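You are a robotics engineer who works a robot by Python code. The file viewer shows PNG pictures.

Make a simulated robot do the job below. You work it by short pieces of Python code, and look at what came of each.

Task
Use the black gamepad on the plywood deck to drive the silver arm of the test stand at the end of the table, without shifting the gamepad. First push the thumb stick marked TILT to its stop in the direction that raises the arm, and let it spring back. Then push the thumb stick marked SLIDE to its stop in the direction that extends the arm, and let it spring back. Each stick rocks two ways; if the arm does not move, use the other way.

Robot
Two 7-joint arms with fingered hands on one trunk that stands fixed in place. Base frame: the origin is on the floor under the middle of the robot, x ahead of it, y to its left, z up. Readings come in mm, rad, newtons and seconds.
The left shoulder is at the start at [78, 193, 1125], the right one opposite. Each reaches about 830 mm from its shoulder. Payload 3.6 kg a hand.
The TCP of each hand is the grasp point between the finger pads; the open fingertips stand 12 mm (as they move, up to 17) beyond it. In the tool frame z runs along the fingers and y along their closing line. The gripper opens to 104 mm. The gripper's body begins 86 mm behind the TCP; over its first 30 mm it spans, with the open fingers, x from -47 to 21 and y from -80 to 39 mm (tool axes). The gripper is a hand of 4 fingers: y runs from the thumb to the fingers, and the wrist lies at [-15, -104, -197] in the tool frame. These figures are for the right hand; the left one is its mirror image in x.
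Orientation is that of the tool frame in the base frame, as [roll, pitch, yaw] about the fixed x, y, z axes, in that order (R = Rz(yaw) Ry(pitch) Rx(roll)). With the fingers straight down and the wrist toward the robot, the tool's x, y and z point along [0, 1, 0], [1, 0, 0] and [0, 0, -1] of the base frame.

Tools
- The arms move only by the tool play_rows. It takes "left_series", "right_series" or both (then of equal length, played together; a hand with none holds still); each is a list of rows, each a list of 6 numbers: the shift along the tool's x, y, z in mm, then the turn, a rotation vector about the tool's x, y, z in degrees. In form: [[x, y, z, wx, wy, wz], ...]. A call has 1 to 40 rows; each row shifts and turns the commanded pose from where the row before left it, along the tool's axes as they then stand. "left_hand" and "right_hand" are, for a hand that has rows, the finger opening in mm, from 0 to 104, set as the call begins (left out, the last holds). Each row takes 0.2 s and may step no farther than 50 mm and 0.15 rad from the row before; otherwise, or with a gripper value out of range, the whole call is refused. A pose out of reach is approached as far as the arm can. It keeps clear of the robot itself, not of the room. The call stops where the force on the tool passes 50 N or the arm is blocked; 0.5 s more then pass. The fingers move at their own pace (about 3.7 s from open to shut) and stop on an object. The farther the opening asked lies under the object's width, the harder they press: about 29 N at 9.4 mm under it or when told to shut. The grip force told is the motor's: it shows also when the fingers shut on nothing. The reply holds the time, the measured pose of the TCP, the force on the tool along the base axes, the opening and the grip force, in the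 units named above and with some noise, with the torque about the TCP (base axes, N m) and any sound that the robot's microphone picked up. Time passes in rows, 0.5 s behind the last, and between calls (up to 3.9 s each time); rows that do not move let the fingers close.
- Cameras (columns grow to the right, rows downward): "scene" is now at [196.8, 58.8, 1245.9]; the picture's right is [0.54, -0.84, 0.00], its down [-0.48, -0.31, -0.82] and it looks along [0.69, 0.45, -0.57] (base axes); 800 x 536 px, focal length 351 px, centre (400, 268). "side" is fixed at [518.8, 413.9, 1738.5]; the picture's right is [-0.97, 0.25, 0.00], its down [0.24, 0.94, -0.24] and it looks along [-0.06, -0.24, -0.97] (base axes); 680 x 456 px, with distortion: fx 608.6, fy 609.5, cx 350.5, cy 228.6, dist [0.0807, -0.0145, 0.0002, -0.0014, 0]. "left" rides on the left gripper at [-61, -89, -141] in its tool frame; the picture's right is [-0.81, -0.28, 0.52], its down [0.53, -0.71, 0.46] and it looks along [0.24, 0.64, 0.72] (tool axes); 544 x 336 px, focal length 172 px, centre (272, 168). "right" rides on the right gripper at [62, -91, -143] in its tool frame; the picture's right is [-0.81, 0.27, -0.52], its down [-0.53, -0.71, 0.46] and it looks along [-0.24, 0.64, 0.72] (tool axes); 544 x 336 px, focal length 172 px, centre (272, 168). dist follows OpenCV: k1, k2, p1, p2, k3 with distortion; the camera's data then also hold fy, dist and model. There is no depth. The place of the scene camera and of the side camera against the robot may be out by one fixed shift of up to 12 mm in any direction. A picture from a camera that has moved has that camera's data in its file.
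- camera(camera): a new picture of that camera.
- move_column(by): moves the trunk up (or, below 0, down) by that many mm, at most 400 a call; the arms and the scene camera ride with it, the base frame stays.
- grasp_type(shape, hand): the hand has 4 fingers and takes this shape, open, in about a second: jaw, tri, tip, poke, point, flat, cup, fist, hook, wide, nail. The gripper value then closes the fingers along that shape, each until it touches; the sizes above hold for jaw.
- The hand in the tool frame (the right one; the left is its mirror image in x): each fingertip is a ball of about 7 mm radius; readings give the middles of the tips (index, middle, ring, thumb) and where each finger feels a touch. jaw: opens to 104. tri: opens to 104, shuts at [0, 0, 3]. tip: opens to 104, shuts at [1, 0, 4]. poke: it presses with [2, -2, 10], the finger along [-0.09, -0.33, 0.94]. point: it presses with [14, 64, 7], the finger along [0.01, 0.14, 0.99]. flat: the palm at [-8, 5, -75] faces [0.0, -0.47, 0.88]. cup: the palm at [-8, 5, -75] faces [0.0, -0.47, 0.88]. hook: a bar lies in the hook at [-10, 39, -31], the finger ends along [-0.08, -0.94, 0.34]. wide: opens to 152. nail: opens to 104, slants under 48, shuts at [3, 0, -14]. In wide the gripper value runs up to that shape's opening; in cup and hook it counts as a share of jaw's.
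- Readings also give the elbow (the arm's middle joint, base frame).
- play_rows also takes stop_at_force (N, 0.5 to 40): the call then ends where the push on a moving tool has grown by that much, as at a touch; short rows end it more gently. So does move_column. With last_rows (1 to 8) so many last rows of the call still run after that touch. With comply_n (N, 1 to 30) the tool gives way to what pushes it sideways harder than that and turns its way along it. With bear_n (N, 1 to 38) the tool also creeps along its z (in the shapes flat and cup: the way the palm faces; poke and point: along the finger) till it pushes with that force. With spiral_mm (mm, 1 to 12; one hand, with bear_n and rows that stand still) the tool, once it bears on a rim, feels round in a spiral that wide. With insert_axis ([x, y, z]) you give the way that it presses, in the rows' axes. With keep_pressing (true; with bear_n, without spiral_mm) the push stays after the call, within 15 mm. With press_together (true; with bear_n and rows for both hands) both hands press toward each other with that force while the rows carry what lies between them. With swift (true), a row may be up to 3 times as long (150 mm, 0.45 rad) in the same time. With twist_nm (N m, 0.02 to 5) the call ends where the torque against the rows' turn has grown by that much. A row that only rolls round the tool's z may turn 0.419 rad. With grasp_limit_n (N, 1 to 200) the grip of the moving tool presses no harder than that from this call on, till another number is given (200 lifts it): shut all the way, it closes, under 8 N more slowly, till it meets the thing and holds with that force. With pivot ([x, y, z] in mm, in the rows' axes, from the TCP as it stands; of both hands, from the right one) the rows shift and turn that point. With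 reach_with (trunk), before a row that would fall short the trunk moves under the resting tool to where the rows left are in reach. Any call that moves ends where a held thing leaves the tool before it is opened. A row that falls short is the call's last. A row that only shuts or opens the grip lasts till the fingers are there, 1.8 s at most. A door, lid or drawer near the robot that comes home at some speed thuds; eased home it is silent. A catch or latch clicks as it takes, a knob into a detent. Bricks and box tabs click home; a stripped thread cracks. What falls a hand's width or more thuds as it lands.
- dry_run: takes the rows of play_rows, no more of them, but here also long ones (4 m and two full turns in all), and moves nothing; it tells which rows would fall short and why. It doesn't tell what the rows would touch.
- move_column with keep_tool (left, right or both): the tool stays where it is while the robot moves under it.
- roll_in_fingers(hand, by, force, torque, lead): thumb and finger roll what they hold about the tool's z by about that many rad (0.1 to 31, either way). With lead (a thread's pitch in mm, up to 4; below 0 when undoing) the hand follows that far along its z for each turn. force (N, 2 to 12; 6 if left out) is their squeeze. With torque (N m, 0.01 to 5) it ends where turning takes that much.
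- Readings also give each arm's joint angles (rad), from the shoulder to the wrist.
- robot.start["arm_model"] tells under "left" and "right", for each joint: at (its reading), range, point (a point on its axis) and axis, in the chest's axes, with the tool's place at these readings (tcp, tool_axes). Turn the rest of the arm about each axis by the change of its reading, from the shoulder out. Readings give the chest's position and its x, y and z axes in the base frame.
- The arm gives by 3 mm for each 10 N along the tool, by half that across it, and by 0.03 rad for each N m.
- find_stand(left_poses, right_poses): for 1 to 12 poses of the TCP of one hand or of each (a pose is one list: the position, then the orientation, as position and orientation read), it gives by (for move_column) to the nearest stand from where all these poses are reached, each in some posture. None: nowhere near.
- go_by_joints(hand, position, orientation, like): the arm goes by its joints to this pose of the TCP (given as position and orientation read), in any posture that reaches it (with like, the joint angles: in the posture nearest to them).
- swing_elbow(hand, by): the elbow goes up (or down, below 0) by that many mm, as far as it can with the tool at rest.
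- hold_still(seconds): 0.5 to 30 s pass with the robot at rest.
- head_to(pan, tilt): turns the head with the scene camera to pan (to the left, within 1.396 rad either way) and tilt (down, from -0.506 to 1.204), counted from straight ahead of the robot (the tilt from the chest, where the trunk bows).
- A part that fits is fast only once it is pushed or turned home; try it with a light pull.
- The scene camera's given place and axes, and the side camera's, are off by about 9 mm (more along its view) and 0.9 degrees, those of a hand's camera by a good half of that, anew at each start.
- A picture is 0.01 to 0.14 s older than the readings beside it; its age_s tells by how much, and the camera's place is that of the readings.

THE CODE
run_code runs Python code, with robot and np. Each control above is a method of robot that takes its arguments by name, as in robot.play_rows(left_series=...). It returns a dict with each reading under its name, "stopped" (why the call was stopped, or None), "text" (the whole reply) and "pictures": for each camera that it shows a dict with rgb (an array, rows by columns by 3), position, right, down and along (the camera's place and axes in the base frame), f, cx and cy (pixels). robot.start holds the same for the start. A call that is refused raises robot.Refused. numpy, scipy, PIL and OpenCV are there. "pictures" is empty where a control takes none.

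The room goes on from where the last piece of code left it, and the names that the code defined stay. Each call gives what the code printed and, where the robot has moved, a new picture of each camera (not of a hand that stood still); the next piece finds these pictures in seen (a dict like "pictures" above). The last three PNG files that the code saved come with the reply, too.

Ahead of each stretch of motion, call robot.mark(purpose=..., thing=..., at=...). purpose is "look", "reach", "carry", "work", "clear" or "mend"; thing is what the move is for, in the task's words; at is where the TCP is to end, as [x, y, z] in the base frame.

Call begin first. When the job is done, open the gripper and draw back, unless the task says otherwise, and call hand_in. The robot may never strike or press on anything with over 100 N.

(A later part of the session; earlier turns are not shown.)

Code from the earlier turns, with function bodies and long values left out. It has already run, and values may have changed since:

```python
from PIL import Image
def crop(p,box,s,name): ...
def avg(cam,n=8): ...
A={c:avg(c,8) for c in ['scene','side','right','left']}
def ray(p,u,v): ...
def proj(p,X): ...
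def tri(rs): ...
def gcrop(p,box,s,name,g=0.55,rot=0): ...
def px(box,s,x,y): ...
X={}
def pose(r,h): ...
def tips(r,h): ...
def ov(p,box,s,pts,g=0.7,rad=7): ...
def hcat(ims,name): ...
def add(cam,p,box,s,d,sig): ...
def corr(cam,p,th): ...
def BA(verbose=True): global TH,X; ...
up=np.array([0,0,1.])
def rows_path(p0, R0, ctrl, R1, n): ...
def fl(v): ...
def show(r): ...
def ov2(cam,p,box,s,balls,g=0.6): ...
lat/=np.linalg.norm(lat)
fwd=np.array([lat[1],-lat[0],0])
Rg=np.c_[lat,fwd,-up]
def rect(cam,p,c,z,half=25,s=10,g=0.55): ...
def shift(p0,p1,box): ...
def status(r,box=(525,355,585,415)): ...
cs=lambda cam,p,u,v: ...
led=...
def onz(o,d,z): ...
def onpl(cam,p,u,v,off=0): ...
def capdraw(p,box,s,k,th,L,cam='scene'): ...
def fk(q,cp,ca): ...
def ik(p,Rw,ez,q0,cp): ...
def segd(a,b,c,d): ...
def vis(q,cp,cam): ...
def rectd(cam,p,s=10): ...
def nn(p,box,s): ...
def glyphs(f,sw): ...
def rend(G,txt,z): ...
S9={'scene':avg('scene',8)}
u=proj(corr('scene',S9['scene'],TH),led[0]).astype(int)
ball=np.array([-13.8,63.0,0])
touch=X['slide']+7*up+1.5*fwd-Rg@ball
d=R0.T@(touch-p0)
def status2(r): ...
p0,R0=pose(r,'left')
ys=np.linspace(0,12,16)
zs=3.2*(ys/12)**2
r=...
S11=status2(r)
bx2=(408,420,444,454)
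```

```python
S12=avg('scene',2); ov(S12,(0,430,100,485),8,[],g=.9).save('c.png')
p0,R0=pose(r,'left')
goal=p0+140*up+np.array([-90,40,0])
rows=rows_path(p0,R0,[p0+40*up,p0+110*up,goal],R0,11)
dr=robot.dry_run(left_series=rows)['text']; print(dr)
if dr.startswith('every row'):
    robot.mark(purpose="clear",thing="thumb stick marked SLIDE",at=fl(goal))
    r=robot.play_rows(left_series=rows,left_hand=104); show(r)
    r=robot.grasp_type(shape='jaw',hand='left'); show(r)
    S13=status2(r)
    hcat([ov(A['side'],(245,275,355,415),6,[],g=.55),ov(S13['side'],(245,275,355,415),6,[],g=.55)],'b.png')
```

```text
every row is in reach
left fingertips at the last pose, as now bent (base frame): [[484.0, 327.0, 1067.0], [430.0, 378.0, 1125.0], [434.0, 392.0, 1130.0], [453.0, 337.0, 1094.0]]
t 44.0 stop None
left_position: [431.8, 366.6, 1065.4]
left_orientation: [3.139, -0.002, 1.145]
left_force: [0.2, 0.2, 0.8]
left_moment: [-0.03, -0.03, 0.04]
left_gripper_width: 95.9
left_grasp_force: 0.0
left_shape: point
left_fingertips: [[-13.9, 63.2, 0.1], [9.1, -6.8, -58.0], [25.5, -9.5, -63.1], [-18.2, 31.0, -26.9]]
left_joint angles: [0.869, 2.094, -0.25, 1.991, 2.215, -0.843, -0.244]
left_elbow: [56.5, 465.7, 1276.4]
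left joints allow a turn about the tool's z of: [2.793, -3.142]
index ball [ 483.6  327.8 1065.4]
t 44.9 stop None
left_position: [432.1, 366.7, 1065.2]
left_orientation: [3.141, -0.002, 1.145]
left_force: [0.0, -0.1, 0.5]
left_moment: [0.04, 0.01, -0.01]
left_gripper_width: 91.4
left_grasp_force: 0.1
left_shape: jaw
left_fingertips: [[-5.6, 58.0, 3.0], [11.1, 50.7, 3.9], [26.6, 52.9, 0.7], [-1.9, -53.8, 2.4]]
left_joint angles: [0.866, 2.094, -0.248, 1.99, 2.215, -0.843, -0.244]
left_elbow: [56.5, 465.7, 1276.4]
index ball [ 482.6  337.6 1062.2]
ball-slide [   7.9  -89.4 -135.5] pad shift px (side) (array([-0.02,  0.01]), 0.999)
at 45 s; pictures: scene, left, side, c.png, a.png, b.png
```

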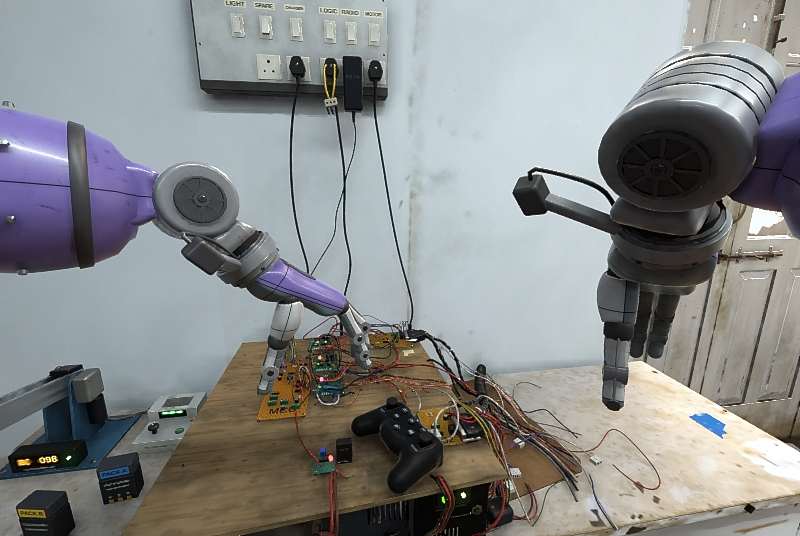

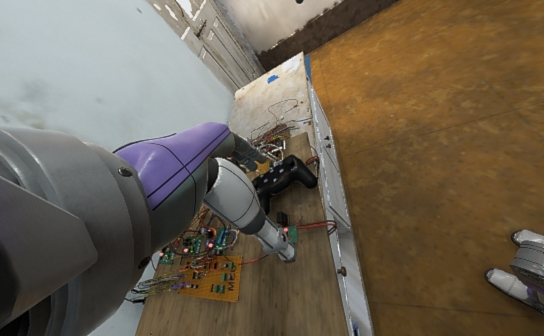

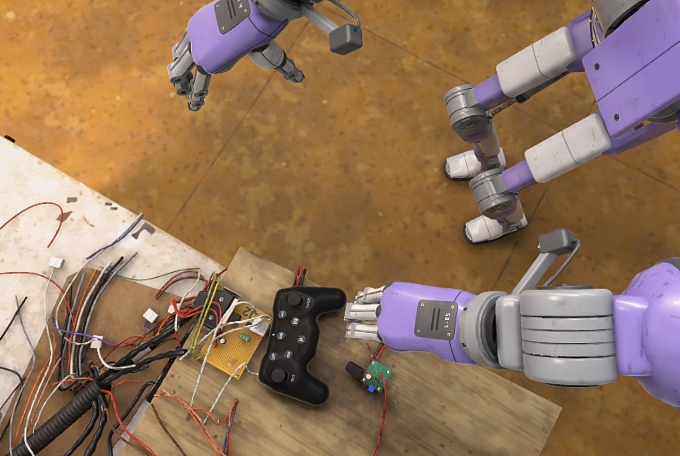

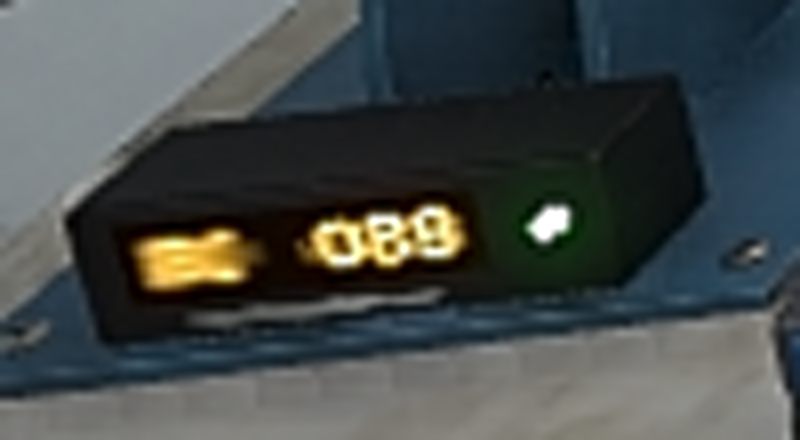

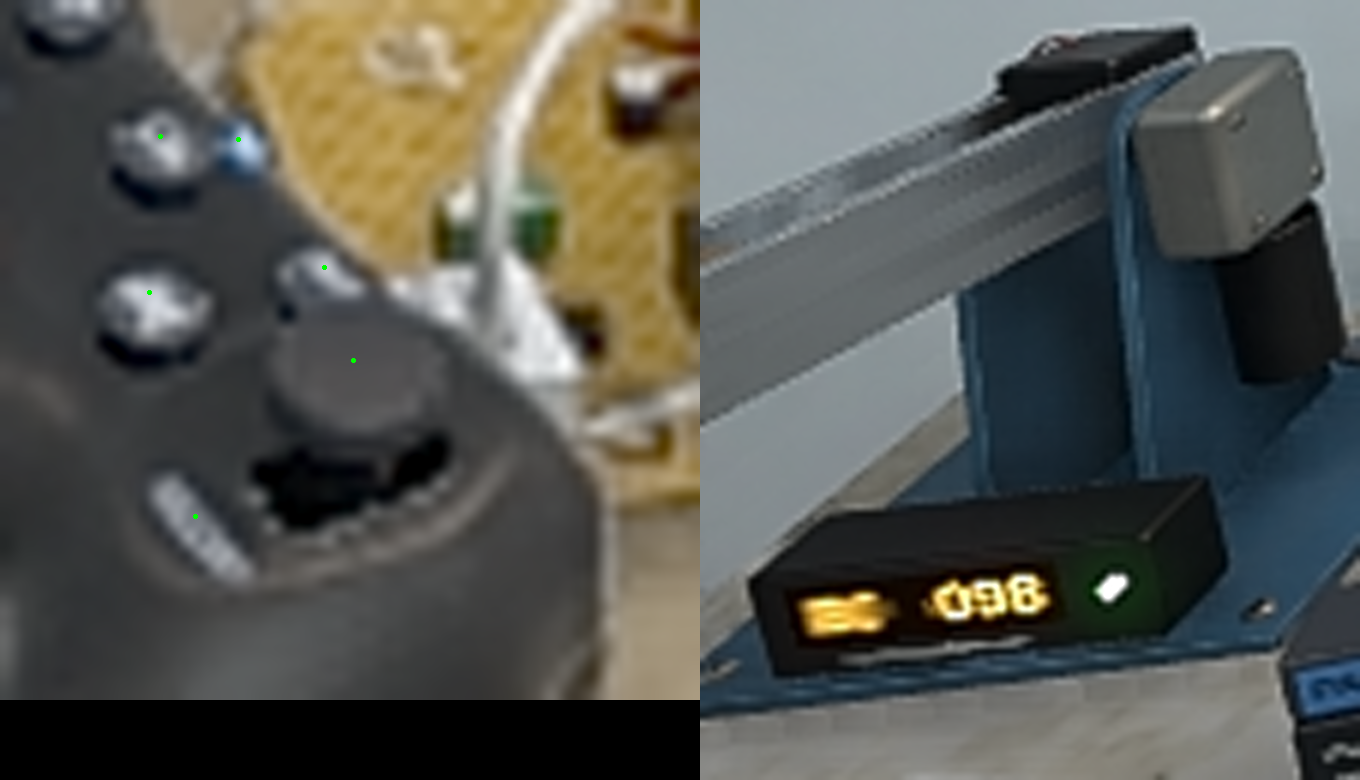

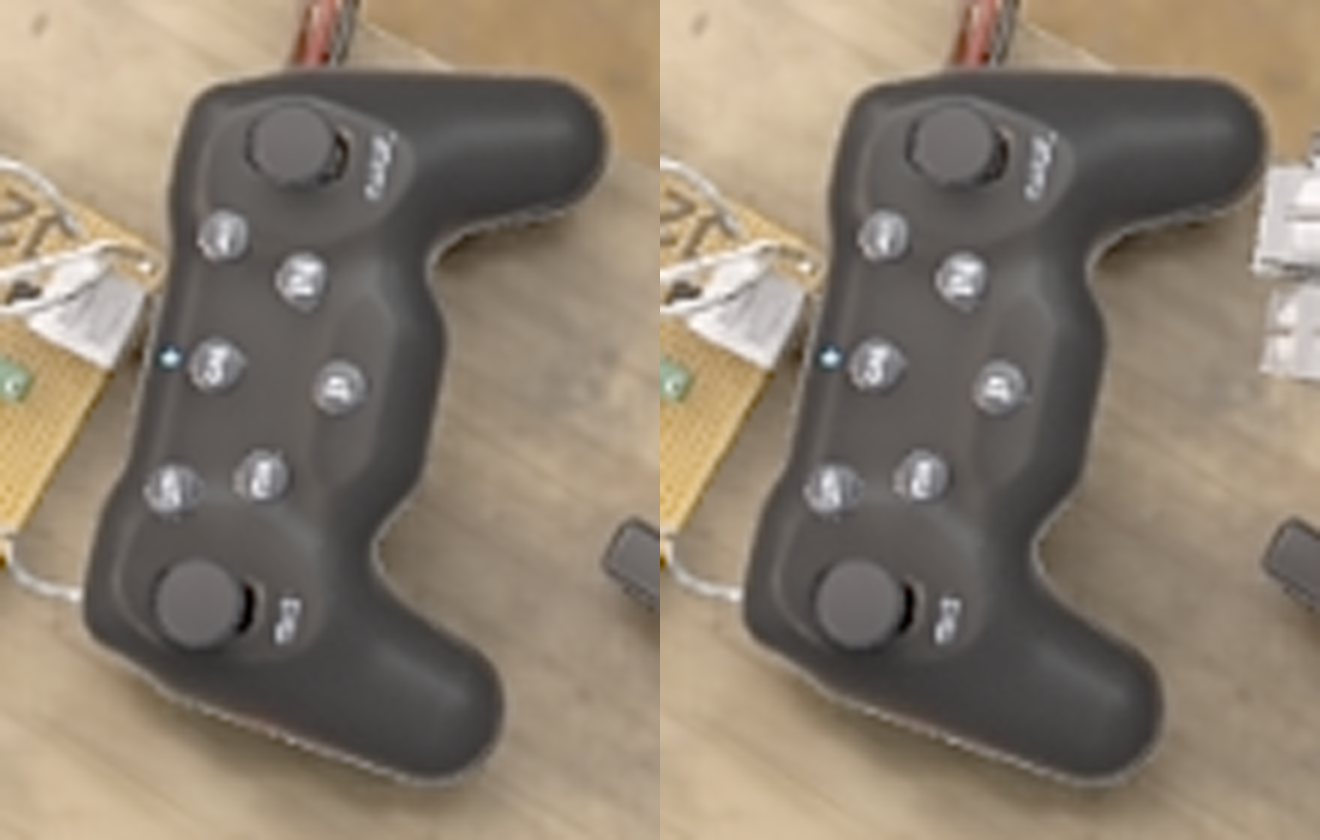

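Request:
hand_in()

```text
Handed in.
```

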